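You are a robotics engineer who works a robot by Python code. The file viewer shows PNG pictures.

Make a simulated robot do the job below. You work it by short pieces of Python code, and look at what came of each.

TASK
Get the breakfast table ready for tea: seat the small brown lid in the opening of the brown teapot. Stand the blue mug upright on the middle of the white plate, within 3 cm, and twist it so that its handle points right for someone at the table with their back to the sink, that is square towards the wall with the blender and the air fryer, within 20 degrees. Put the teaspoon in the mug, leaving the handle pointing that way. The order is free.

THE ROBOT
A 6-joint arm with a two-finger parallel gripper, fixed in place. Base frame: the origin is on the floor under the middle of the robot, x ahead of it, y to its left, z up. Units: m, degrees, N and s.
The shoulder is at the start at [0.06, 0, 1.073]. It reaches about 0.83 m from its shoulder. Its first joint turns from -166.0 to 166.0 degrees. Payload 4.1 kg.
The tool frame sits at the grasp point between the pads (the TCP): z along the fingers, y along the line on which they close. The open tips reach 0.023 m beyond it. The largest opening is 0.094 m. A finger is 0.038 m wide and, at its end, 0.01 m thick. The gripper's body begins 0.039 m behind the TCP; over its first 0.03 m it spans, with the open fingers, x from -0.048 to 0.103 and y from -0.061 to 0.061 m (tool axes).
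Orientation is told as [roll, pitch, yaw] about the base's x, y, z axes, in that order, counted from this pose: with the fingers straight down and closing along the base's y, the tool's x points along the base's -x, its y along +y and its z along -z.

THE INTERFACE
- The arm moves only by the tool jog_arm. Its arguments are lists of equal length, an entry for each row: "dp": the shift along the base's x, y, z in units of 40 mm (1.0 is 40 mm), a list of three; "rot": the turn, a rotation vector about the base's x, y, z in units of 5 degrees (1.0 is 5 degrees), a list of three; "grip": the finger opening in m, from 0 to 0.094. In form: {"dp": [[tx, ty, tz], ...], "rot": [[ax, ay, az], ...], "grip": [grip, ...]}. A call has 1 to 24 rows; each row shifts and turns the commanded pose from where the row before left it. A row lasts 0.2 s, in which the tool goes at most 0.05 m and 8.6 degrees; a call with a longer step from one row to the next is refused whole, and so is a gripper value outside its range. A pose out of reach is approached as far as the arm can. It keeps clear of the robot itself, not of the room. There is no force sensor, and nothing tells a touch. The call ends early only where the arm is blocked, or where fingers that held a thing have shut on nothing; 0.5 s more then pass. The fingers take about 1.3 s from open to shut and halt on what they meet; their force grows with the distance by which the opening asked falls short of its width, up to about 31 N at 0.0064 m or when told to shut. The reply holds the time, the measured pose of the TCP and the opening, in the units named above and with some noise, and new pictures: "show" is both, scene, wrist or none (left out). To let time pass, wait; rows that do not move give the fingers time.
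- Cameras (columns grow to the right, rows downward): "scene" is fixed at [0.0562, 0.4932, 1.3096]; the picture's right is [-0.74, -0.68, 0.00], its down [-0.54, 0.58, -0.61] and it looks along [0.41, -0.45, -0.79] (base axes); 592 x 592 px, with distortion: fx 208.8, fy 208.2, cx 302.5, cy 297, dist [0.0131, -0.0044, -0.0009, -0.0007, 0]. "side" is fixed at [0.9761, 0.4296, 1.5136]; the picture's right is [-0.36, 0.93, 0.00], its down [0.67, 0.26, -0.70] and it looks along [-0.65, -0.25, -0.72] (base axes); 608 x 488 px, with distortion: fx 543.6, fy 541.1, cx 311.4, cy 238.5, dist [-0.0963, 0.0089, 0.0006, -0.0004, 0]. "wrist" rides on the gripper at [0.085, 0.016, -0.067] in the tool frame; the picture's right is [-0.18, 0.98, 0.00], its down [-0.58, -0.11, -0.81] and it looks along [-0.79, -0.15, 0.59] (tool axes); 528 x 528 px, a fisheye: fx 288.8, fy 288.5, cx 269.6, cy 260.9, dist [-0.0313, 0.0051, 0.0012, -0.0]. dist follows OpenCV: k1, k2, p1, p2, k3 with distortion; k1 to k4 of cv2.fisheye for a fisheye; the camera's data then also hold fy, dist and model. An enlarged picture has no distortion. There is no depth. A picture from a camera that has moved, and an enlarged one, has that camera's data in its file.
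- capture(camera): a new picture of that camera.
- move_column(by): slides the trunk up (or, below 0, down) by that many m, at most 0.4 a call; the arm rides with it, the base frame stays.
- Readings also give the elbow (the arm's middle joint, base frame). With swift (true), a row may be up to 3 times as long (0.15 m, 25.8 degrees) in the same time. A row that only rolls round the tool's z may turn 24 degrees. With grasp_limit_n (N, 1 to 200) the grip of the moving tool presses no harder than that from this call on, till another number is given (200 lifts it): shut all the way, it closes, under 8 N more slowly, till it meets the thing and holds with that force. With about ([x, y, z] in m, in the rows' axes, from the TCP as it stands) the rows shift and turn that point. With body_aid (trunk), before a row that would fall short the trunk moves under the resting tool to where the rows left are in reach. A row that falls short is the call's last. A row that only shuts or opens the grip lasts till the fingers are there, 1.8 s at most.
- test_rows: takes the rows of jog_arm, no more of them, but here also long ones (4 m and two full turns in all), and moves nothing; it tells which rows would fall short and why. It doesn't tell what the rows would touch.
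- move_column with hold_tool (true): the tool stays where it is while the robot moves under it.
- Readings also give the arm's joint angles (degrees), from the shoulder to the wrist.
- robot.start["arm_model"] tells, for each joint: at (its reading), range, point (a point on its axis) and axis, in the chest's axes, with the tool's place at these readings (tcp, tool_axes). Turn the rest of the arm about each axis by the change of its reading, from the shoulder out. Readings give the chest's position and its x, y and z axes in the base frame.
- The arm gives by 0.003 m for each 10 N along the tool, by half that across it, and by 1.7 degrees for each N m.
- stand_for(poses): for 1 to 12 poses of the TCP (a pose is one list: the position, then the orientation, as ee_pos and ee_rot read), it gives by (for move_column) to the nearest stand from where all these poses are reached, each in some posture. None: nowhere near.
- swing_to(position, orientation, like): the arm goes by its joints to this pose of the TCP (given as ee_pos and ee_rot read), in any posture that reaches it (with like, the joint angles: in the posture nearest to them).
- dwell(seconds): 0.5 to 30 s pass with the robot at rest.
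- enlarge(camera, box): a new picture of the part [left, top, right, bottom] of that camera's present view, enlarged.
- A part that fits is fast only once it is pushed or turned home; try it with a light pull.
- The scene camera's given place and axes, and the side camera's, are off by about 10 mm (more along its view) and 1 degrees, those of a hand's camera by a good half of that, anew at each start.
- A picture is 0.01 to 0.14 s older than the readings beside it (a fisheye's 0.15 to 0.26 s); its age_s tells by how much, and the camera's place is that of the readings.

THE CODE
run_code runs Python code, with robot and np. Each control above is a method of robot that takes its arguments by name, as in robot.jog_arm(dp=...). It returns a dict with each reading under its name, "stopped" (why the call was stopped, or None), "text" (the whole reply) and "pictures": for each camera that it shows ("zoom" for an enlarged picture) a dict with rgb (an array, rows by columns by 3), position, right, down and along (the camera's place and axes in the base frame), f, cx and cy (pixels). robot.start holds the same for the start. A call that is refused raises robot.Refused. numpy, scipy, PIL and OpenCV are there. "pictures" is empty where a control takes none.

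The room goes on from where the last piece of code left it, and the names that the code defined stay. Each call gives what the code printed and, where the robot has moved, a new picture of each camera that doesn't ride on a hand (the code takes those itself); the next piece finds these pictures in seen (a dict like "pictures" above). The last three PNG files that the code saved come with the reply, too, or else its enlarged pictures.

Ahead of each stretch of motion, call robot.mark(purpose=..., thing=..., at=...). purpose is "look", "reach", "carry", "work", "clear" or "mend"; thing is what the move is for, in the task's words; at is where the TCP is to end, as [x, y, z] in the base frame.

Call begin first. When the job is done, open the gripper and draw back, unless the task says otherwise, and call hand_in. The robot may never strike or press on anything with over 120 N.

Request:
begin()

```text
The code runs in /workdir/runs/start0.
time: 0.0
ee_pos: [0.4647, -0.1135, 1.0933]
ee_rot: [0.0, 0.0, 0.0]
finger_gap: 0.0938
joint angles: [15.4, 11.6, 0.0, 101.9, 0.0, 66.6, -15.4]
elbow: [0.1563, -0.0285, 1.3702]
trunk travel left (down, up): [-0.503, 0.087]
chest position: [-0.0004, 0.0002, 1.0727]
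chest axes: [[1.0, 0.0, 0.0], [0.0, 1.0, 0.0], [0.0, 0.0, 1.0]]
at 0 s; pictures: scene, side
```

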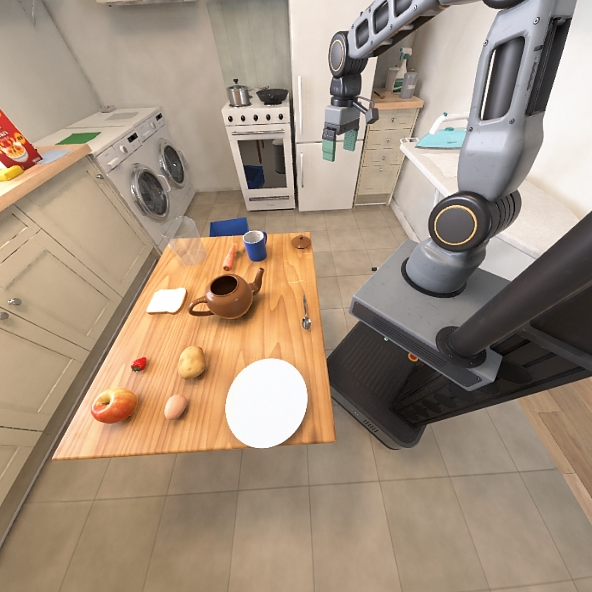

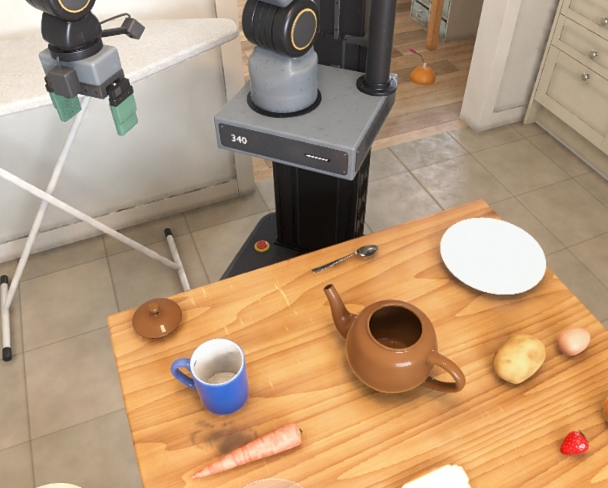

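```python
import os
print(os.getcwd(), os.listdir('.'))
s=robot.start
for k,v in s.items():
    if k!='pictures': print(k, v)
for k,p in s['pictures'].items():
    print(k, {a:(b if a!='rgb' else b.shape) for a,b in p.items()})
from PIL import Image
r=robot.capture(camera='wrist')
p=r['pictures']['wrist']; print({a:(b if a!='rgb' else b.shape) for a,b in p.items()})
Image.fromarray(p['rgb']).save('w0.png')
w0=p
```

```text
/workdir/runs/start0 ['now.json', '.link', '.new', '.mark', '.shown', 'printed.txt', 'pics']
stopped None
text time: 0.0
ee_pos: [0.4647, -0.1135, 1.0933]
ee_rot: [0.0, 0.0, 0.0]
finger_gap: 0.0938
joint angles: [15.4, 11.6, 0.0, 101.9, 0.0, 66.6, -15.4]
elbow: [0.1563, -0.0285, 1.3702]
trunk travel left (down, up): [-0.503, 0.087]
chest position: [-0.0004, 0.0002, 1.0727]
chest axes: [[1.0, 0.0, 0.0], [0.0, 1.0, 0.0], [0.0, 0.0, 1.0]]
time 0.0
ee_pos [0.4647, -0.1135, 1.0933]
ee_rot [0.0, 0.0, 0.0]
finger_gap 0.0938
joint angles [15.4, 11.6, 0.0, 101.9, 0.0, 66.6, -15.4]
elbow [0.1563, -0.0285, 1.3702]
trunk travel left (down, up) [-0.503, 0.087]
chest position [-0.0004, 0.0002, 1.0727]
chest axes [[1.0, 0.0, 0.0], [0.0, 1.0, 0.0], [0.0, 0.0, 1.0]]
arm_model {'at': [15.39, 11.55, 0.0, 101.85, 0.0, 66.59, -15.39], 'range': [[-164.0, 164.0], [-84.0, 118.0], [0.0, 0.0], [2.0, 147.0], [-164.0, 164.0], [-115.0, 115.0], [-172.0, 172.0]], 'point': [[0.06, 0.0, -0.1608], [0.06, 0.0, 0.0001], [0.0781, -0.005, 0.0918], [0.1545, -0.0261, 0.2987], [0.2638, -0.0561, 0.2891], [0.4664, -0.1119, 0.1981], [0.4664, -0.1119, 0.1281]], 'axis': [[0.0, 0.0, -1.0], [0.2654, 0.9641, 0.0], [0.0, 0.0, 0.0], [0.2654, 0.9641, 0.0], [0.8848, -0.2435, -0.3973], [0.2653, 0.9642, 0.0], [0.0, 0.0, -1.0]], 'slides': [False, False, False, False, False, False, False], 'tcp': [0.4664, -0.1119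, 0.0211], 'tool_axes': [[-1.0, -0.0001, 0.0], [-0.0001, 1.0, 0.0], [0.0, 0.0, -1.0]]}
scene {'position': array([0.0562, 0.4932, 1.3096]), 'right': array([-0.7368, -0.6761,  0.    ]), 'down': array([-0.5361,  0.5843, -0.6092]), 'along': array([ 0.4119, -0.4489, -0.793 ]), 'f': 208.8, 'cx': 302.5, 'cy': 297.0, 'fy': 208.2, 'dist': array([ 0.0131, -0.0044, -0.0009, -0.0007,  0.    ]), 'model': 'radial', 'age_s': 0.082, 'rgb': (592, 592, 3)}
wrist {'position': array([ 0.3825, -0.0965,  1.1605]), 'right': array([1.829e-01, 9.831e-01, 2.000e-04]), 'down': array([ 0.5816, -0.1084,  0.8062]), 'along': array([ 0.7926, -0.1474, -0.5916]), 'f': 288.8, 'cx': 269.6, 'cy': 260.9, 'fy': 288.5, 'dist': array([-0.0313,  0.0051,  0.0012, -0.    ]), 'model': 'fisheye', 'age_s': 0.192, 'rgb': (528, 528, 3)}
side {'position': array([0.9761, 0.4296, 1.5136]), 'right': array([-0.3648,  0.9311,  0.    ]), 'down': array([ 0.668 ,  0.2617, -0.6967]), 'along': array([-0.6487, -0.2541, -0.7174]), 'f': 543.6, 'cx': 311.4, 'cy': 238.5, 'fy': 541.1, 'dist': array([-0.0963,  0.0089,  0.0006, -0.0004,  0.    ]), 'model': 'radial', 'age_s': 0.102, 'rgb': (488, 608, 3)}
{'position': array([ 0.3825, -0.0965,  1.1605]), 'right': array([1.829e-01, 9.831e-01, 2.000e-04]), 'down': array([ 0.5816, -0.1084,  0.8062]), 'along': array([ 0.7926, -0.1474, -0.5916]), 'f': 288.8, 'cx': 269.6, 'cy': 260.9, 'fy': 288.5, 'dist': array([-0.0313,  0.0051,  0.0012, -0.    ]), 'model': 'fisheye', 'age_s': 0.192, 'rgb': (528, 528, 3)}
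at 0 s; pictures: w0.png
```

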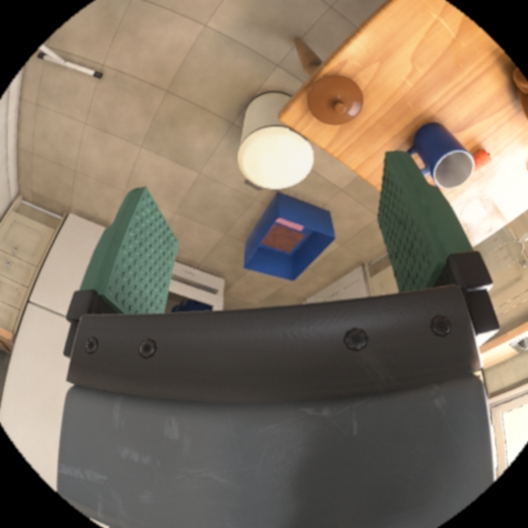

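```python
def enl(cam, box, name):
    r=robot.enlarge(camera=cam, box=box)
    p=r['pictures']['zoom']
    Image.fromarray(p['rgb']).save(name)
    return p
z=enl('scene',[0,0,300,300],'a.png'); print({a:(b if a!='rgb' else b.shape) for a,b in z.items()})
z=enl('scene',[292,0,592,300],'b.png')
z=enl('wrist',[350,180,528,480],'c.png')
```

```text
{'position': array([0.0562, 0.4932, 1.3096]), 'right': array([-0.7368, -0.6761,  0.    ]), 'down': array([-0.5361,  0.5843, -0.6092]), 'along': array([ 0.4119, -0.4489, -0.793 ]), 'f': 403.4, 'cx': 595.5, 'cy': 585.4, 'age_s': 0.082, 'rgb': (592, 592, 3)}
at 0 s; pictures: a.png, b.png, c.png
```

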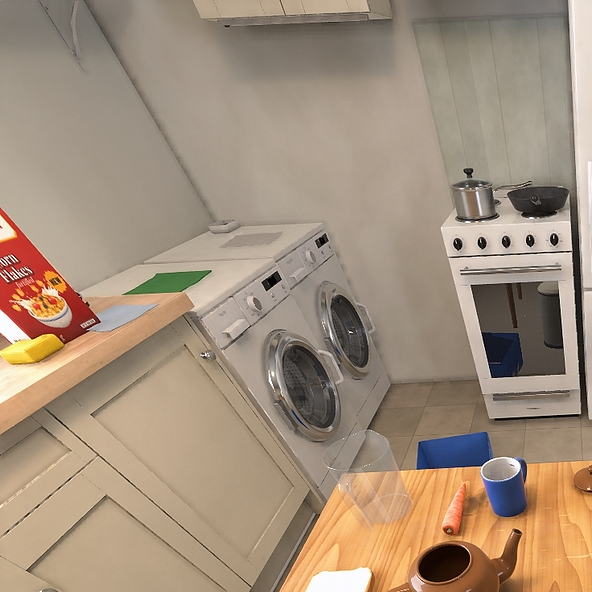

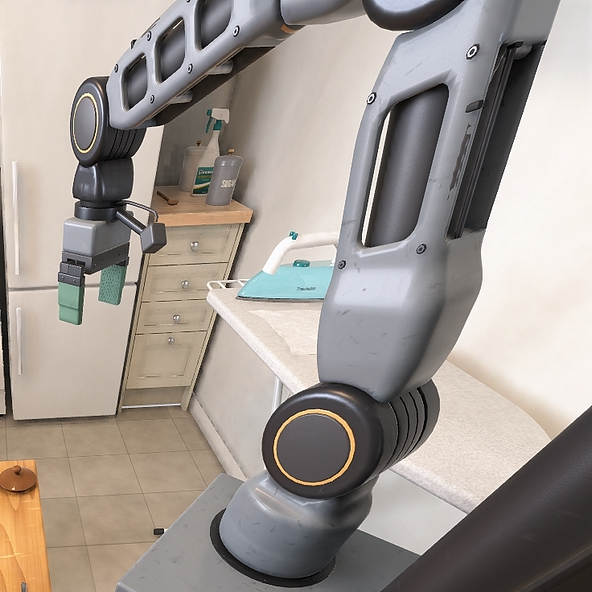

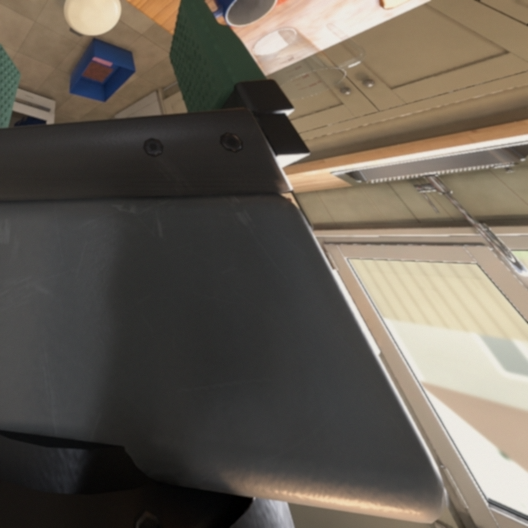

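```python
import cv2
from scipy.spatial.transform import Rotation as Rot
from scipy.optimize import least_squares
def K_of(p): return np.array([[p['f'],0,p['cx']],[0,p.get('fy',p['f']),p['cy']],[0,0,1.]])
def Rc(p):
    M=np.stack([p['right'],p['down'],p['along']],1).astype(float)
    U,_,Vt=np.linalg.svd(M); return U@Vt
def ray(p,uv):
    uv=np.array(uv,float).reshape(-1,1,2)
    m=p.get('model')
    if m=='fisheye': n=cv2.fisheye.undistortPoints(uv,K_of(p),np.array(p['dist'],float))
    elif m=='radial': n=cv2.undistortPoints(uv,K_of(p),np.array(p['dist'],float))
    else: n=cv2.undistortPoints(uv,K_of(p),None)
    n=n.reshape(-1,2); d=np.c_[n,np.ones(len(n))]@Rc(p).T
    d/=np.linalg.norm(d,axis=1)[:,None]
    return d if len(d)>1 else d[0]
def proj(p,X):
    X=np.array(X,float).reshape(-1,3)
    c=(X-p['position'])@Rc(p)
    m=p.get('model')
    if m=='fisheye':
        r=np.hypot(c[:,0],c[:,1]); th=np.arctan2(r,c[:,2]); k=p['dist']
        td=th*(1+k[0]*th**2+k[1]*th**4+k[2]*th**6+k[3]*th**8)
        uv=np.c_[p['f']*td*c[:,0]/np.maximum(r,1e-12)+p['cx'],p['fy']*td*c[:,1]/np.maximum(r,1e-12)+p['cy']]
    else:
        uv=cv2.projectPoints(c.reshape(-1,1,3),np.zeros(3),np.zeros(3),K_of(p),np.array(p['dist'],float) if m=='radial' else None)[0].reshape(-1,2)
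    return uv if len(uv)>1 else uv[0]
def onz(p,uv,z):
    d=np.atleast_2d(ray(p,uv)); t=(z-p['position'][2])/d[:,2]
    X=p['position']+d*t[:,None]
    return X if len(X)>1 else X[0]
def tri(obs):
    A=np.zeros((3,3));b=np.zeros(3)
    for p,uv in obs:
        d=ray(p,uv); M=np.eye(3)-np.outer(d,d); A+=M; b+=M@p['position']
    X=np.linalg.solve(A,b)
    return X,[float(np.linalg.norm(np.cross(ray(p,uv),X-p['position']))) for p,uv in obs]
np.set_printoptions(precision=4,suppress=True)
SC=s['pictures']['scene']; SD=s['pictures']['side']
Z={}
Z['sd_lidmug']=enl('side',[100,275,260,435],'a.png')
Z['sc_lidmug']=enl('scene',[230,200,330,300],'b.png')
Z['w0_lid']=enl('wrist',[265,40,385,160],'c.png')
for k,z in Z.items(): print(k,{a:(b if a!='rgb' else b.shape) for a,b in z.items()})
```

```text
sd_lidmug {'position': array([0.9761, 0.4296, 1.5136]), 'right': array([-0.3648,  0.9311,  0.    ]), 'down': array([ 0.668 ,  0.2617, -0.6967]), 'along': array([-0.6487, -0.2541, -0.7174]), 'f': 1591.4, 'cx': 697.2, 'cy': -107.6, 'age_s': 0.102, 'rgb': (486, 608, 3)}
sc_lidmug {'position': array([0.0562, 0.4932, 1.3096]), 'right': array([-0.7368, -0.6761,  0.    ]), 'down': array([-0.5361,  0.5843, -0.6092]), 'along': array([ 0.4119, -0.4489, -0.793 ]), 'f': 1237.4, 'cx': 428.6, 'cy': 573.8, 'age_s': 0.082, 'rgb': (592, 592, 3)}
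w0_lid {'position': array([ 0.3825, -0.0965,  1.1605]), 'right': array([0.1829, 0.9831, 0.0002]), 'down': array([ 0.5816, -0.1084,  0.8062]), 'along': array([ 0.7926, -0.1474, -0.5916]), 'f': 743.3, 'cx': 62.5, 'cy': 800.2, 'age_s': 0.192, 'rgb': (528, 528, 3)}
at 0 s; pictures: a.png, b.png, c.png
```

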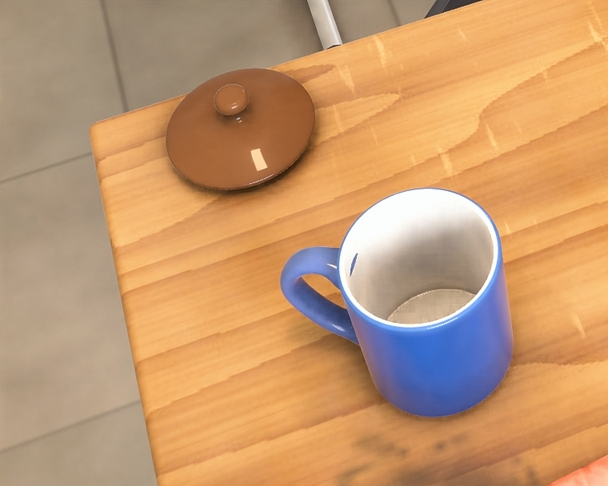

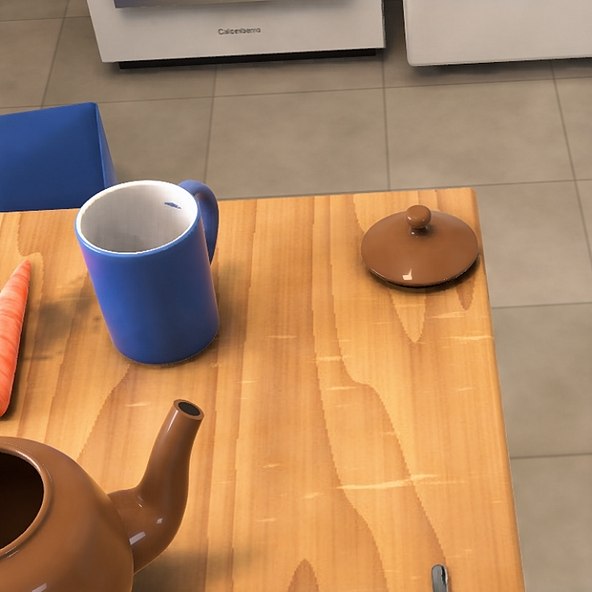

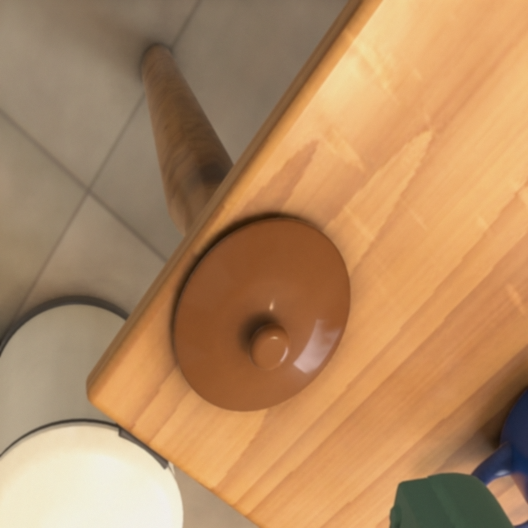

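```python
print('knob',tri([(Z['sd_lidmug'],(231,99)),(Z['sc_lidmug'],(419,216)),(Z['w0_lid'],(270,347))]))
print('knob',tri([(Z['sd_lidmug'],(231,99)),(Z['sc_lidmug'],(419,216))]))
print('knob',tri([(Z['sd_lidmug'],(231,99)),(Z['w0_lid'],(270,347))]))
print('knob',tri([(Z['sc_lidmug'],(419,216)),(Z['w0_lid'],(270,347))]))
print('corner',tri([(Z['sd_lidmug'],(91,124)),(Z['sc_lidmug'],(474,188)),(Z['w0_lid'],(88,397))]))
Z['sd_pot']=enl('side',[305,240,475,410],'a.png')
Z['sc_pot']=enl('scene',[180,235,325,350],'b.png')
Z['sd_plate']=enl('side',[425,185,605,385],'c.png')
```

```text
knob (array([ 0.5548, -0.0294,  0.7736]), [0.006793110132155009, 0.00829238786543626, 0.0027612476014673214])
knob (array([ 0.5538, -0.0319,  0.7709]), [0.007268485048889463, 0.007268485048889463])
knob (array([ 0.5579, -0.0256,  0.7698]), [0.0015724137198726469, 0.0015724137198727553])
knob (array([ 0.5497, -0.0305,  0.7826]), [0.0033895740767442483, 0.0033895740767445064])
corner (array([ 0.5805, -0.1202,  0.7362]), [0.006797021817248714, 0.007725455227925558, 0.0016536978251547232])
at 0 s; pictures: a.png, b.png, c.png
```

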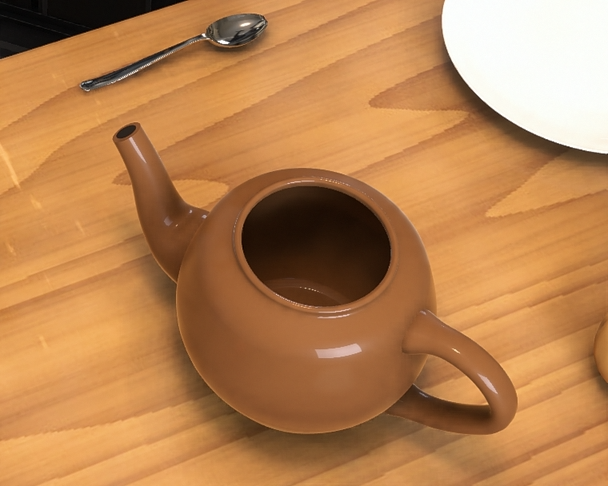

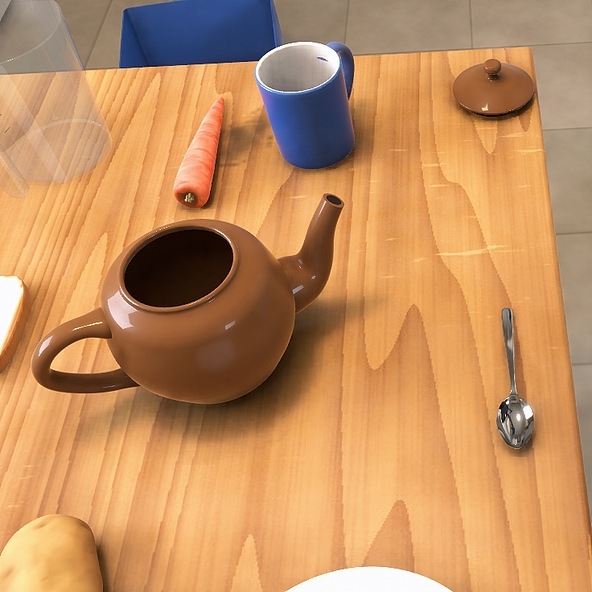

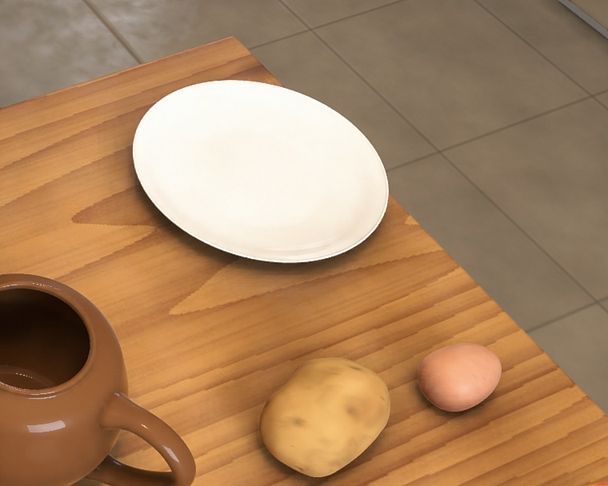

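```python
Z['sc_plate']=enl('scene',[155,300,345,465],'a.png')
Z['sd_spoon']=enl('side',[295,215,395,295],'b.png')
Z['sc_spoon']=enl('scene',[258,260,356,358],'c.png')
```

```text
at 0 s; pictures: a.png, b.png, c.png
```

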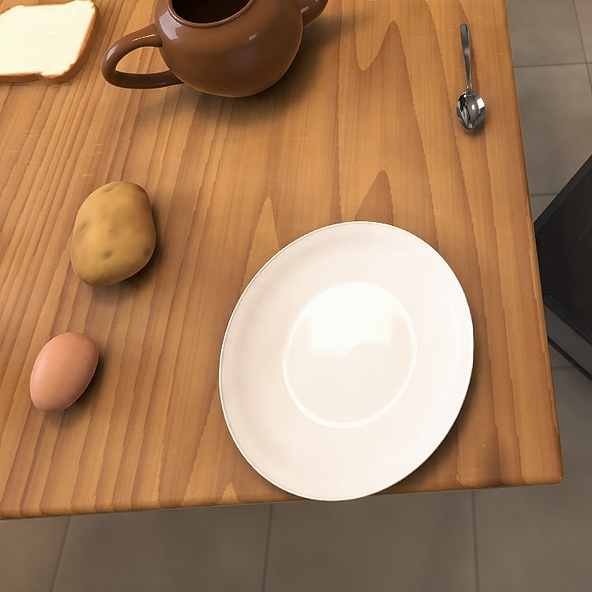

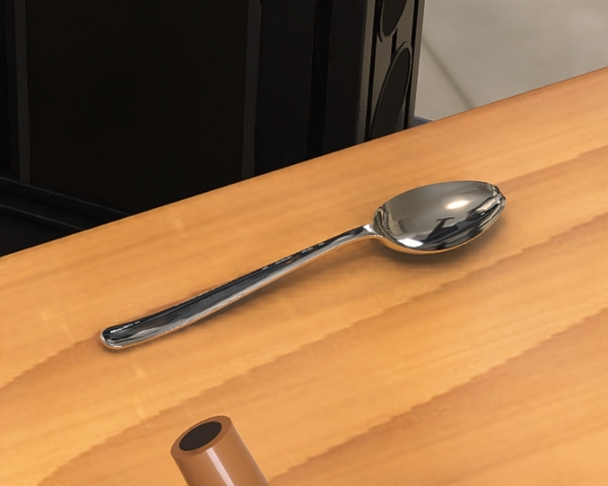

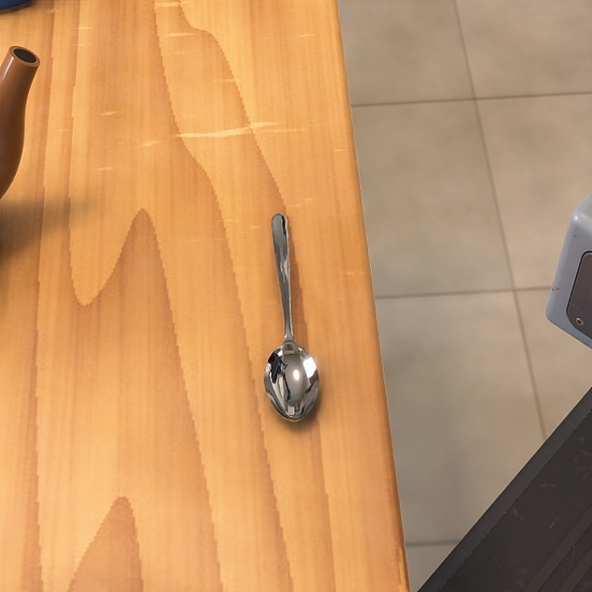

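```python
Z['sc_grip']=enl('scene',[298,80,396,178],'a.png')
Z['sd_grip']=enl('side',[15,5,175,145],'b.png')
Z['w0_mug']=enl('wrist',[385,95,505,215],'c.png')
```

```text
at 0 s; pictures: a.png, b.png, c.png
```

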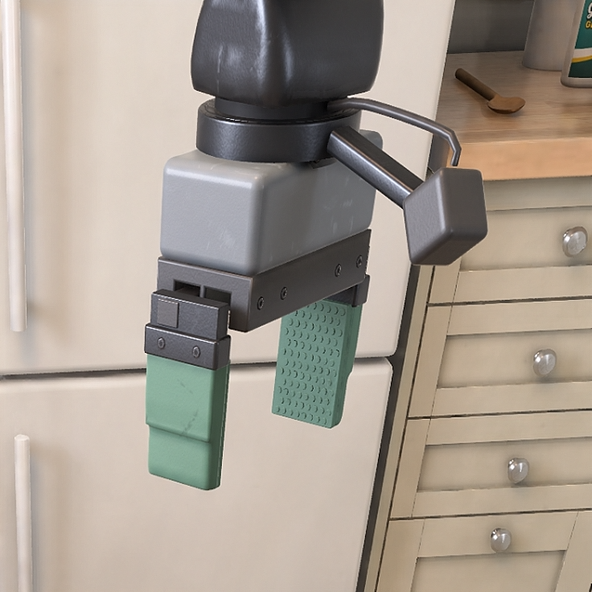

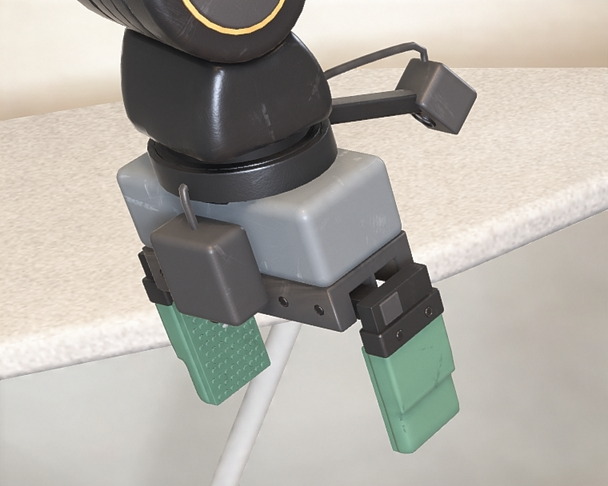

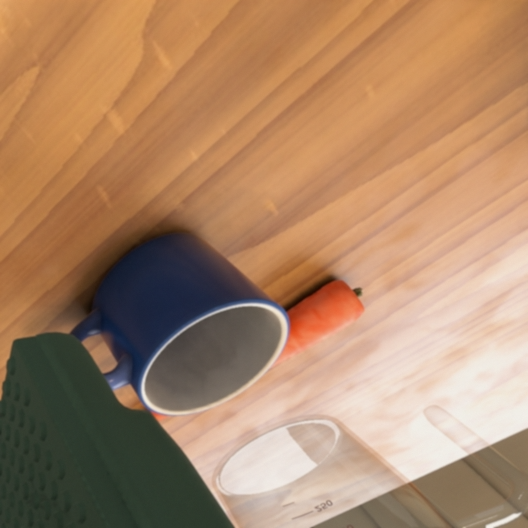

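```python
R0=np.diag([-1.,1,-1])
def Rtool(rot): return Rot.from_euler('xyz',rot,degrees=True).as_matrix()@R0
def rpy(Rt): return Rot.from_matrix(Rt@R0).as_euler('xyz',degrees=True)
def camname(p):
    if np.linalg.norm(p['position']-SC['position'])<1e-3: return 'scene'
    if np.linalg.norm(p['position']-SD['position'])<1e-3: return 'side'
    return 'wrist'
CAL={'scene':np.zeros(6),'side':np.zeros(6),'wrist':np.zeros(6)}
def cor(p,cal=None):
    c=(cal or CAL)[camname(p)]
    R=Rc(p); q=dict(p)
    q['position']=p['position']+R@c[:3]
    R2=R@Rot.from_rotvec(c[3:]).as_matrix()
    q['right'],q['down'],q['along']=R2.T
    return q
PTS={
 'knob':[(Z['sd_lidmug'],(231,99)),(Z['sc_lidmug'],(419,216)),(Z['w0_lid'],(270,347))],
 'corner':[(Z['sd_lidmug'],(91,124)),(Z['sc_lidmug'],(474,188)),(Z['w0_lid'],(88,397))],
 'spout':[(Z['sd_spoon'],(200,436)),(Z['sc_lidmug'],(189,408))],
 'sp_end':[(Z['sd_spoon'],(101,341)),(Z['sc_spoon'],(279,214))],
 'sp_neck':[(Z['sd_spoon'],(368,231)),(Z['sc_spoon'],(289,338))],
 'sp_tip':[(Z['sd_spoon'],(503,194)),(Z['sc_spoon'],(294,421))],
 'corner2':[(Z['sd_plate'],(234,36)),(Z['sc_plate'],(563,482))],
 'egg':[(Z['sd_plate'],(459,377)),(Z['sc_plate'],(64,372))],
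 'fA':[(Z['sd_grip'],(217,405)),(Z['sc_grip'],(272,412)),(w0,(178,241))],
 'fB':[(Z['sd_grip'],(270,364)),(Z['sc_grip'],(331,428)),(w0,(146,187))],
 'carrot':[(Z['sc_pot'],(189,199)),(Z['w0_mug'],(359,292))],
}
for k,o in PTS.items(): print(k,tri(o))
tcp=np.array(s['ee_pos'])
for sx in(1,-1):
  for sy in (-1,1):
    X=tcp+[sx*0.016,sy*0.0469,-0.023]
    print(sx,sy,proj(Z['sd_grip'],X),proj(Z['sc_grip'],X),proj(w0,X))
Z['w0_fl']=enl('wrist',[80,170,220,310],'a.png')
Z['w0_fr']=enl('wrist',[340,130,480,270],'b.png')
```

```text
knob (array([ 0.5548, -0.0294,  0.7736]), [0.006793110132155009, 0.00829238786543626, 0.0027612476014673214])
corner (array([ 0.5805, -0.1202,  0.7362]), [0.006797021817248714, 0.007725455227925558, 0.0016536978251547232])
spout (array([0.4604, 0.2473, 0.8489]), [0.00960094803840757, 0.009600948038407569])
sp_end (array([0.3513, 0.1755, 0.741 ]), [0.011639818892877787, 0.01163981889287779])
sp_neck (array([0.287 , 0.2401, 0.7526]), [0.012684415288348683, 0.012684415288348608])
sp_tip (array([0.2538, 0.2741, 0.7502]), [0.013398466568206322, 0.013398466568206261])
corner2 (array([0.0223, 0.4392, 0.7375]), [0.017340535637136067, 0.01734053563713598])
egg (array([0.35  , 0.6446, 0.7465]), [0.016366939350954072, 0.016366939350954006])
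fA (array([ 0.4804, -0.1593,  1.07  ]), [0.0022336844227578965, 0.0025996559147779905, 0.0024791392985331197])
fB (array([ 0.4437, -0.1583,  1.0708]), [0.0025124007543956208, 0.002651271056918535, 0.002478087160611524])
carrot (array([0.6491, 0.274 , 0.7588]), [0.007703661350346648, 0.007703661350346584])
1 -1 [210.0956 400.8969] [275.6231 415.4144] [180.7621 243.7328]
1 1 [383.2179 444.5557] [162.0173 467.1872] [371.6747 220.3058]
-1 -1 [255.9665 364.9737] [327.0981 430.8931] [152.4844 197.9569]
-1 1 [425.9089 406.3907] [214.6038 484.8794] [376.7469 164.2605]
at 0 s; pictures: a.png, b.png
```

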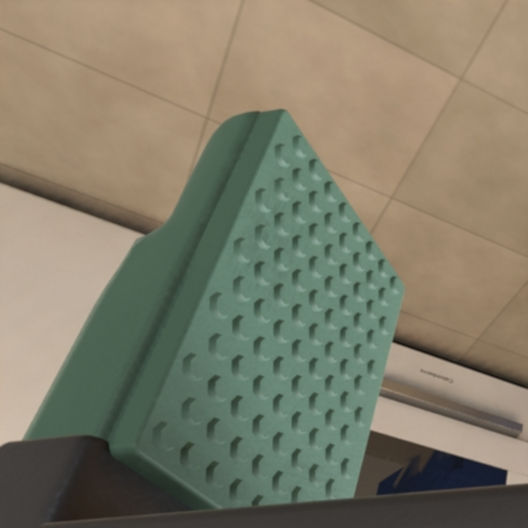

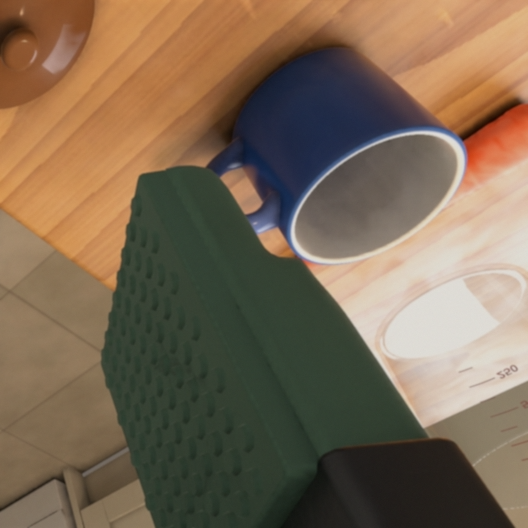

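```python
PTS['fA'][2]=(Z['w0_fl'],(404,287)); PTS['fB'][2]=(Z['w0_fl'],(286,109))
PTS['fC']=[(Z['w0_fr'],(102,360)),(Z['sd_grip'],(393,448))]
PTS['fD']=[(Z['w0_fr'],(140,175)),(Z['sc_grip'],(220,485))]
tcp0=np.array([0.4655,-0.1125,1.0935])
KNOWN={'fA':tcp0+[0.0185,-0.047,-0.023],'fB':tcp0+[-0.0185,-0.047,-0.023],'fC':tcp0+[0.0185,0.047,-0.023],'fD':tcp0+[-0.0185,0.047,-0.023]}
ONTABLE={'corner':0.003,'corner2':0.003}
SIG={'egg':0.003,'corner':0.002,'corner2':0.002,'carrot':0.002}
def BA():
    names=list(PTS)
    X0=[tri([(cor(p),uv) for p,uv in PTS[n]])[0] if len(PTS[n])>1 else KNOWN[n] for n in names]
    loc={n:[(camname(p),Rc(p),p['position'],Rc(p).T@ray(p,uv)) for p,uv in PTS[n]] for n in names}
    x0=np.r_[CAL['scene'],CAL['side'],CAL['wrist'],0.74,np.ravel(X0)]
    def f(x):
        cal={'scene':x[:6],'side':x[6:12],'wrist':x[12:18]}
        dR={k:Rot.from_rotvec(v[3:]).as_matrix() for k,v in cal.items()}
        r=[]
        for k,sc in(('scene',1),('side',1),('wrist',0.55)):
            r+=list(cal[k]/(sc*np.array([.006,.006,.01,.011,.011,.011])))
        X=x[19:].reshape(-1,3)
        for n,P in zip(names,X):
            for cn,R,pos,d in loc[n]:
                o=pos+R@cal[cn][:3]; dd=R@dR[cn]@d
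                r+=list(np.cross(dd,P-o)/SIG.get(n,0.001))
            if n in KNOWN: r+=list((P-KNOWN[n])/0.0015)
            if n in ONTABLE: r.append((P[2]-x[18])/ONTABLE[n])
        return np.array(r)
    res=least_squares(f,x0)
    x=res.x
    CAL.update({'scene':x[:6],'side':x[6:12],'wrist':x[12:18]})
    C=np.linalg.inv(res.jac.T@res.jac); sd=np.sqrt(np.diag(C))
    for k,v in CAL.items(): print(k,v[:3],np.degrees(v[3:]))
    print('table',x[18],sd[18],'cost',res.cost)
    for i,n in enumerate(names):
        if not n.startswith('t_'): print(n,x[19+3*i:22+3*i],sd[19+3*i:22+3*i],np.round(tri([(cor(p),uv) for p,uv in PTS[n]])[1],4) if len(PTS[n])>1 else '')
    return x[18]
zt=BA()
def ortho(p,z,x0,x1,y0,y1,res=0.001):
    xs=np.arange(x1,x0,-res); ys=np.arange(y1,y0,-res)
    G=np.stack(np.meshgrid(xs,ys,indexing='ij'),-1)
    P=np.c_[G.reshape(-1,2),np.full(G.shape[0]*G.shape[1],z)]
    uv=proj(cor(p),P).reshape(len(xs),len(ys),2).astype(np.float32)
    return cv2.remap(p['rgb'],uv[...,0],uv[...,1],cv2.INTER_CUBIC)
ims=[ortho(p,zt,0.4,0.72,-0.15,0.25,0.0007) for p in (Z['sc_lidmug'],Z['sd_lidmug'],w0)]
Image.fromarray(np.hstack(ims)).save('a.png')
```

```text
scene [-0.0041  0.0037 -0.0088] [ 0.0308 -0.7641  1.2639]
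side [-0.0022 -0.0003  0.0124] [ 0.2029 -0.4687 -0.1304]
wrist [0.0003 0.0025 0.0059] [ 0.2498  0.0964 -0.1922]
table 0.7382734430409051 0.004555098723207475 cost 7.090379954555146
knob [ 0.5587 -0.029   0.7764] [0.0019 0.0018 0.0029] [0.0002 0.0003 0.0004]
corner [ 0.5839 -0.1191  0.7389] [0.0023 0.0024 0.0038] [0.0003 0.0004 0.0004]
spout [0.4671 0.2478 0.8548] [0.0024 0.003  0.0025] [0.0001 0.0001]
sp_end [0.3575 0.1763 0.7437] [0.0025 0.0029 0.0034] [0.0002 0.0002]
sp_neck [0.2931 0.2403 0.754 ] [0.0028 0.0033 0.0035] [0.0001 0.0001]
sp_tip [0.2598 0.2743 0.7513] [0.0031 0.0035 0.0036] [0.0001 0.0001]
corner2 [0.0271 0.4398 0.7377] [0.0053 0.0051 0.0049] [0. 0.]
egg [0.3551 0.6418 0.76  ] [0.0048 0.0064 0.0055] [0.0006 0.0006]
fA [ 0.4838 -0.1599  1.0704] [0.001 0.001 0.001] [0.0001 0.0003 0.0003]
fB [ 0.4472 -0.1598  1.0703] [0.001  0.0011 0.001 ] [0.0002 0.0002 0.0003]
carrot [0.6611 0.2804 0.755 ] [0.004  0.0038 0.0046] [0.0005 0.0005]
fC [ 0.4833 -0.0654  1.0707] [0.0011 0.001  0.001 ] [0.0003 0.0003]
fD [ 0.4472 -0.065   1.0707] [0.0011 0.0011 0.0011] [0. 0.]
at 0 s; pictures: a.png
```

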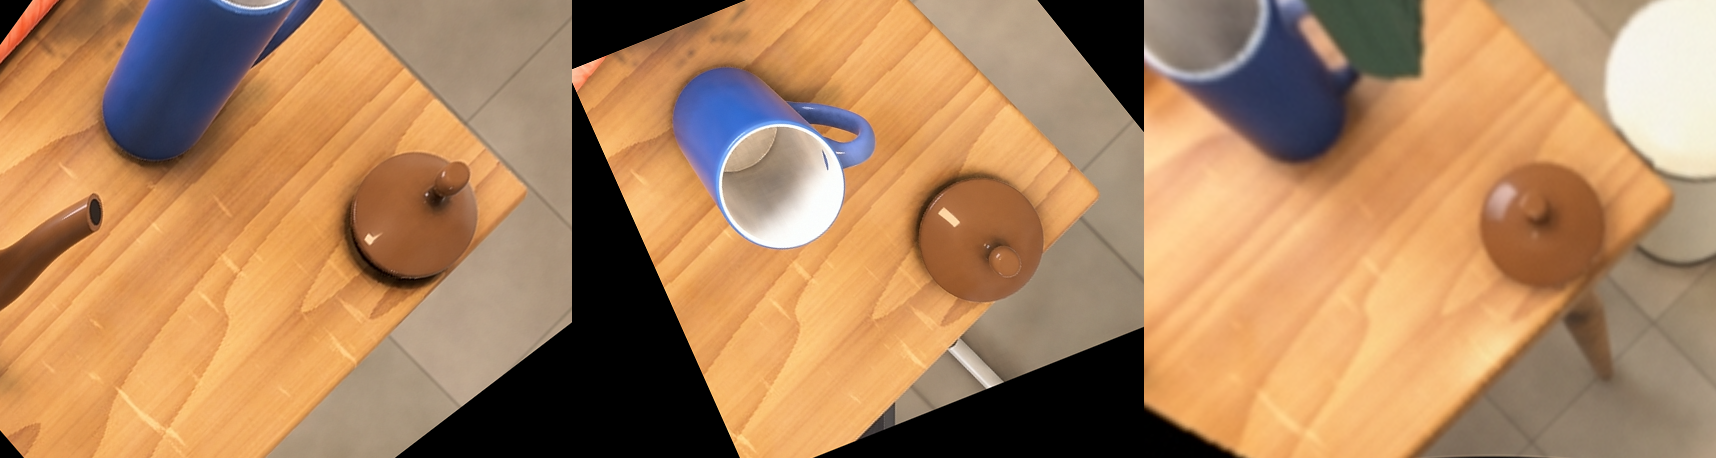

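```python
def fitcirc(obs,z0,tilt=False):
    P=np.vstack([np.atleast_2d(onz(cor(p),uv,z0)) for p,uv in obs])
    c=P.mean(0); r=np.linalg.norm(P-c,axis=1).mean()
    rays=[(cor(p)['position'],np.atleast_2d(ray(cor(p),uv))) for p,uv in obs]
    def f(x):
        out=[]
        n=np.array([x[4],x[5],1.]) if tilt else np.array([0,0,1.])
        for o,d in rays:
            t=((x[:3]-o)@n)/(d@n); Q=o+d*t[:,None]
            out+=list(np.linalg.norm(Q-x[:3],axis=1)-x[3])
        if len(rays)==1: out.append(x[2]-z0)
        return np.array(out)
    res=least_squares(f,np.r_[c,r,[0,0] if tilt else []])
    return res.x, float(np.sqrt(np.mean(res.fun**2)))
CIRC={
'mug':([(Z['sd_lidmug'],[(338,265),(425,187),(502,252),(420,331),(360,214),(480,206),(360,311),(481,304)]),
     (Z['sc_lidmug'],[(75,224),(146,179),(200,210),(125,257),(98,193),(180,243)]),
     (Z['w0_mug'],[(290,320),(138,392),(250,299),(175,417)])],0.83),
'lid':([(Z['sd_lidmug'],[(166,140),(250,68),(315,115),(232,190),(190,92),(295,82),(186,178),(293,165)]),
     (Z['sc_lidmug'],[(361,248),(479,246),(420,287),(385,218),(455,217)]),
     (Z['w0_lid'],[(174,330),(275,216),(351,293),(245,411),(208,249),(322,374)])],0.75),
'pot_in':([(Z['sd_pot'],[(241,237),(308,185),(391,252),(322,307),(265,198),(370,209),(264,283),(373,291)]),
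     (Z['sc_pot'],[(123,279),(190,229),(234,256),(165,308),(148,242),(213,293)])],0.85),
'pot_out':([(Z['sd_pot'],[(233,237),(308,177),(399,252),(322,317)]),
     (Z['sc_pot'],[(118,279),(190,225),(240,256),(165,313)])],0.85),
'plate':([(Z['sd_plate'],[(133,150),(228,80),(389,190),(290,263),(165,97),(335,110),(180,229),(365,241)]),
     (Z['sc_plate'],[(219,375),(360,221),(474,345),(328,500),(265,265),(430,245),(250,464),(430,456)])],0.755),
'plate_in':([(Z['sc_plate'],[(283,365),(357,282),(417,348),(342,427)])],0.745),
}
for k,(o,z0) in CIRC.items(): print(k,fitcirc(o,z0))
# mug handle
for z in (0.80,0.81,0.82): print(z,onz(cor(Z['sd_lidmug']),(300,260),z),onz(cor(Z['sc_lidmug']),(200,190),z))
print('mug base',onz(cor(Z['sd_lidmug']),[(385,400),(435,417),(490,397),(513,355)],zt+.003),onz(cor(Z['sc_lidmug']),[(125,355),(160,364),(200,350),(219,325)],zt+.003))
# floor lines
for a,b in (((213,97),(552,80)),((385,90),(390,185)),):
    A,B=onz(cor(Z['sc_lidmug']),[a,b],0); d=B-A; print(np.degrees(np.arctan2(d[1],d[0])))
for a,b in (((305,470),(316,590)),((240,460),(228,590))):
    A,B=onz(cor(SC),[a,b],0); d=B-A; print(np.degrees(np.arctan2(d[1],d[0])))
ims=[ortho(p,zt,-0.05,1.0,-0.2,0.95,0.0015) for p in (SC,SD)]
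Image.fromarray(np.hstack(ims)).save('a.png')
enl('side',[420,0,608,170],'b.png');
```

```text
mug (array([0.639 , 0.1448, 0.8352, 0.0396]), 0.0011401489908279114)
lid (array([ 0.5587, -0.0289,  0.7493,  0.0431]), 0.0006508474214786756)
pot_in (array([0.5004, 0.3654, 0.8543, 0.0381]), 0.000563110282917339)
pot_out (array([0.5005, 0.3651, 0.8539, 0.0426]), 0.0007379614007553766)
plate (array([0.2055, 0.4831, 0.7608, 0.099 ]), 0.00044573740428792755)
plate_in (array([0.2052, 0.4839, 0.745 , 0.0531]), 0.00023833970030972857)
0.8 [0.6452 0.0751 0.8   ] [0.6721 0.0708 0.8   ]
0.81 [0.6498 0.0801 0.81  ] [0.6601 0.0791 0.81  ]
0.82 [0.6544 0.085  0.82  ] [0.6481 0.0875 0.82  ]
mug base [[0.6728 0.1302 0.7413]
 [0.6715 0.1584 0.7413]
 [0.6515 0.1795 0.7413]
 [0.626  0.1799 0.7413]] [[0.6412 0.1796 0.7413]
 [0.6161 0.1698 0.7413]
 [0.6058 0.1428 0.7413]
 [0.615  0.1171 0.7413]]
-135.09833127690885
134.90157709821148
138.44320956253586
135.84057046459148
at 0 s; pictures: a.png, b.png
```

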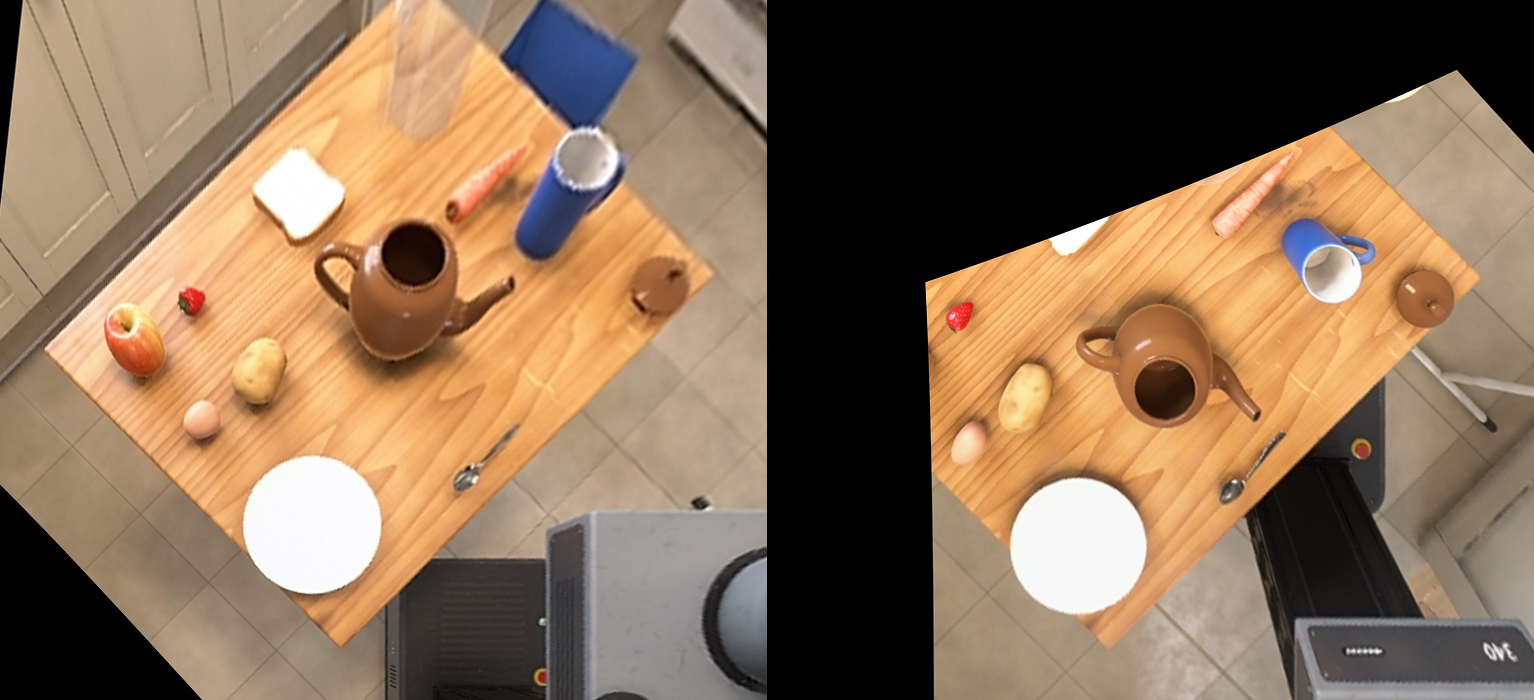

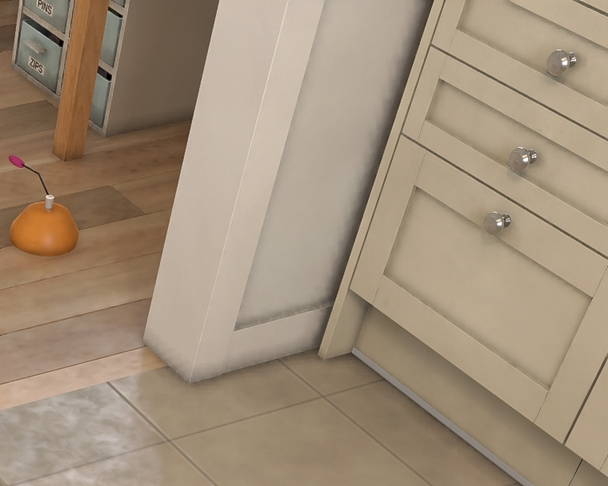

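```python
for i in range(5):
    r=robot.capture(camera='wrist'); print(r.get('ee_pos'),r.get('ee_rot'),r.get('time'),r['pictures']['wrist']['position'],r['pictures']['wrist']['along'])
print(r['text'])
Z['sd_knob']=enl('side',[110,278,210,358],'a.png')
z=Z['sc_lidmug']; im=Image.fromarray(z['rgb'][180:310,350:490]).resize((980,910),Image.LANCZOS); im=np.array(im)
for h in np.arange(0.74,0.79,0.005):
    u=(proj(cor(z),[0.5587,-0.029,h])-[350,180]+0.5)*7
    cv2.circle(im,(int(u[0]),int(u[1])),2,(0,255,0),-1); cv2.putText(im,'%.3f'%h,(int(u[0])+100,int(u[1])),0,0.5,(0,255,0),1)
Image.fromarray(im).save('b.png')
print(np.linalg.norm(proj(cor(z),[0.5587,-0.029,.776])-proj(cor(z),[0.5587-.00707,-0.029-.00707,.776]))*7)
print(robot.stand_for(poses=[[0.5587,-0.029,0.79,0,0,0],[0.5,0.365,0.9,0,0,0],[0.639,0.145,0.82,0,0,-77],[0.2055,0.483,0.83,0,0,135],[0.343,0.19,0.767,0,-30,135],[0.22,0.47,0.86,0,40,135]]))
```

```text
None None None [ 0.3825 -0.0965  1.1605] [ 0.7926 -0.1474 -0.5916]
None None None [ 0.3825 -0.0965  1.1605] [ 0.7926 -0.1474 -0.5916]
None None None [ 0.3825 -0.0965  1.1605] [ 0.7926 -0.1474 -0.5916]
None None None [ 0.3825 -0.0965  1.1605] [ 0.7926 -0.1474 -0.5916]
None None None [ 0.3825 -0.0965  1.1605] [ 0.7926 -0.1474 -0.5916]
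taken
99.10442080275112
{'stopped': None, 'text': 'by: 0.0', 'by': 0.0, 'pictures': {}}
at 0 s; pictures: scene, side, a.png, b.png
```

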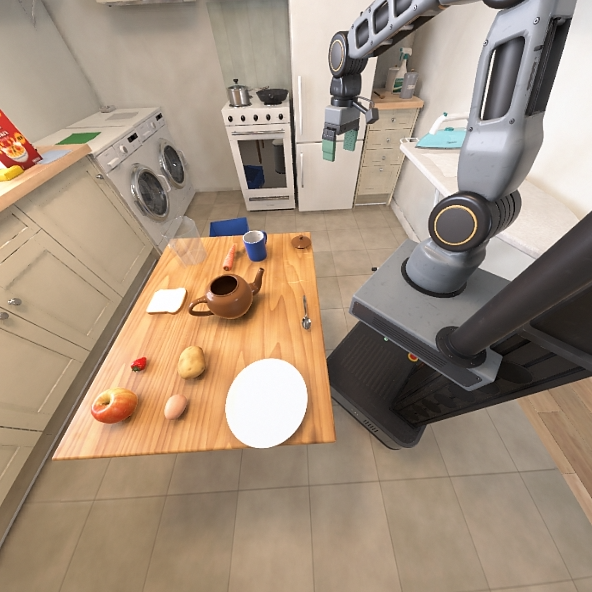

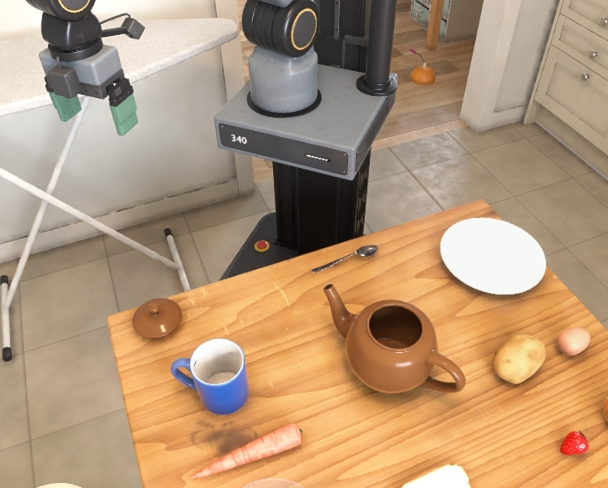

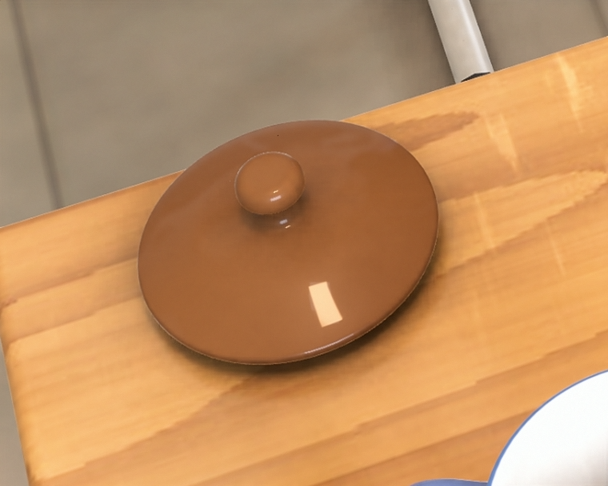

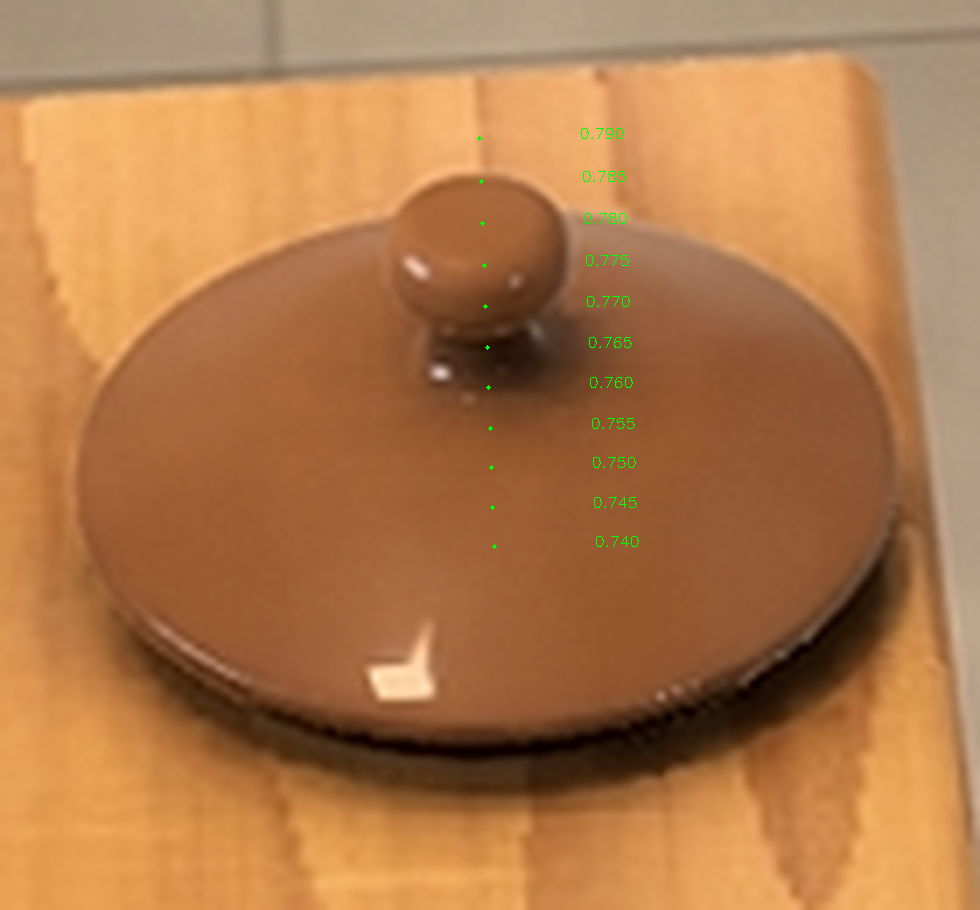

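```python
from scipy.interpolate import PchipInterpolator
CMD={'p':np.array([0.4662,-0.1125,1.0935]),'R':Rtool([0,0,0]),'g':0.094}
LOG=[]
def rows_from(poses,grips):
    p,R=CMD['p'],CMD['R']; dp=[];rot=[]
    for q,Q in poses:
        dp.append([float(v) for v in (q-p)/0.04]); rot.append([float(v) for v in np.degrees(Rot.from_matrix(Q@R.T).as_rotvec())/5]); p,R=q,Q
    return dict(dp=dp,rot=rot,grip=[float(g) for g in grips])
def ease(n,a=0.25):
    t=(np.arange(n*20)+.5)/(n*20); v=np.minimum(1,np.minimum(t/a,(1-t)/a)); c=np.cumsum(v); return (c/c[-1])[19::20]
def plan(way,n,g=None,gspan=(0,1)):
    # way: list of (pos, rpy); rpy is interpolated as given (unwrapped); passes smoothly through the points
    P=np.array([CMD['p']]+[w[0] for w in way],float); E=np.array([CMD.get('e',[0,0,0])]+[w[1] for w in way],float)
    d=np.hypot(np.linalg.norm(np.diff(P,axis=0),axis=1)/0.05,np.linalg.norm(np.diff(E,axis=0),axis=1)/8.6)+1e-9
    u=np.r_[0,np.cumsum(d)]/d.sum(); F=PchipInterpolator(u,np.c_[P,E]); S=F(ease(n))
    poses=[(x[:3],Rtool(x[3:])) for x in S]
    g=CMD['g'] if g is None else g
    fr=np.clip((np.arange(1,n+1)/n-gspan[0])/(gspan[1]-gspan[0]),0,1)
    return dict(poses=poses,grips=CMD['g']+(g-CMD['g'])*fr,e=E[-1],S=S)
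def check(pl):
    rw=rows_from(pl['poses'],pl['grips'])
    print('max step',np.linalg.norm(rw['dp'],axis=1).max()*.04,np.linalg.norm(rw['rot'],axis=1).max()*5)
    t=robot.test_rows(**rw)['text']; print(t); return t
def run(pl,**kw):
    rw=rows_from(pl['poses'],pl['grips'])
    r=robot.jog_arm(**rw,**kw)
    CMD.update(p=pl['poses'][-1][0].copy(),R=pl['poses'][-1][1],g=float(pl['grips'][-1]),e=np.array(pl['e']))
    w=robot.capture(camera='wrist')['pictures']['wrist']
    r['w']=w; LOG.append((dict(CMD),r))
    tc=w['position']-Rc(w)@Rc(w0).T@R0@np.array([0.085,0.016,-0.067])
    r['tc']=tc
    print('stopped',r['stopped'],'t',r['time'],'cmd',CMD['p'],'ee',r['ee_pos'],r['ee_rot'],'cam-tcp',tc,'gap',r['finger_gap'],'J',r['joint angles'],'chest',r['chest position'])
    return r
robot.mark(purpose='reach',thing='small brown lid',at=[0.5587,-0.029,0.789])
pl=plan([([0.5587,-0.029,0.85],[0,0,0])],9,g=0.05,gspan=(0,0.7))
check(pl)
r=run(pl); w1=r['w']; Image.fromarray(w1['rgb']).save('a.png')
Z['sd_1']=enl('side',[70,200,230,360],'b.png')
Z['sc_1']=enl('scene',[255,165,353,263],'c.png')
```

```text
max step 0.04052352870371521 0.0
every row is in reach
stopped None t 2.2 cmd [ 0.5587 -0.029   0.85  ] ee [0.5596, -0.0293, 0.8482] [0.2, 0.1, -0.1] cam-tcp [ 0.5591 -0.0302  0.8476] gap 0.0512 J [3.4, 47.3, 0.0, 92.1, 0.3, 40.7, -3.5] chest [-0.0003, 0.0003, 1.0727]
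at 3 s; pictures: scene, side, a.png, b.png, c.png
```

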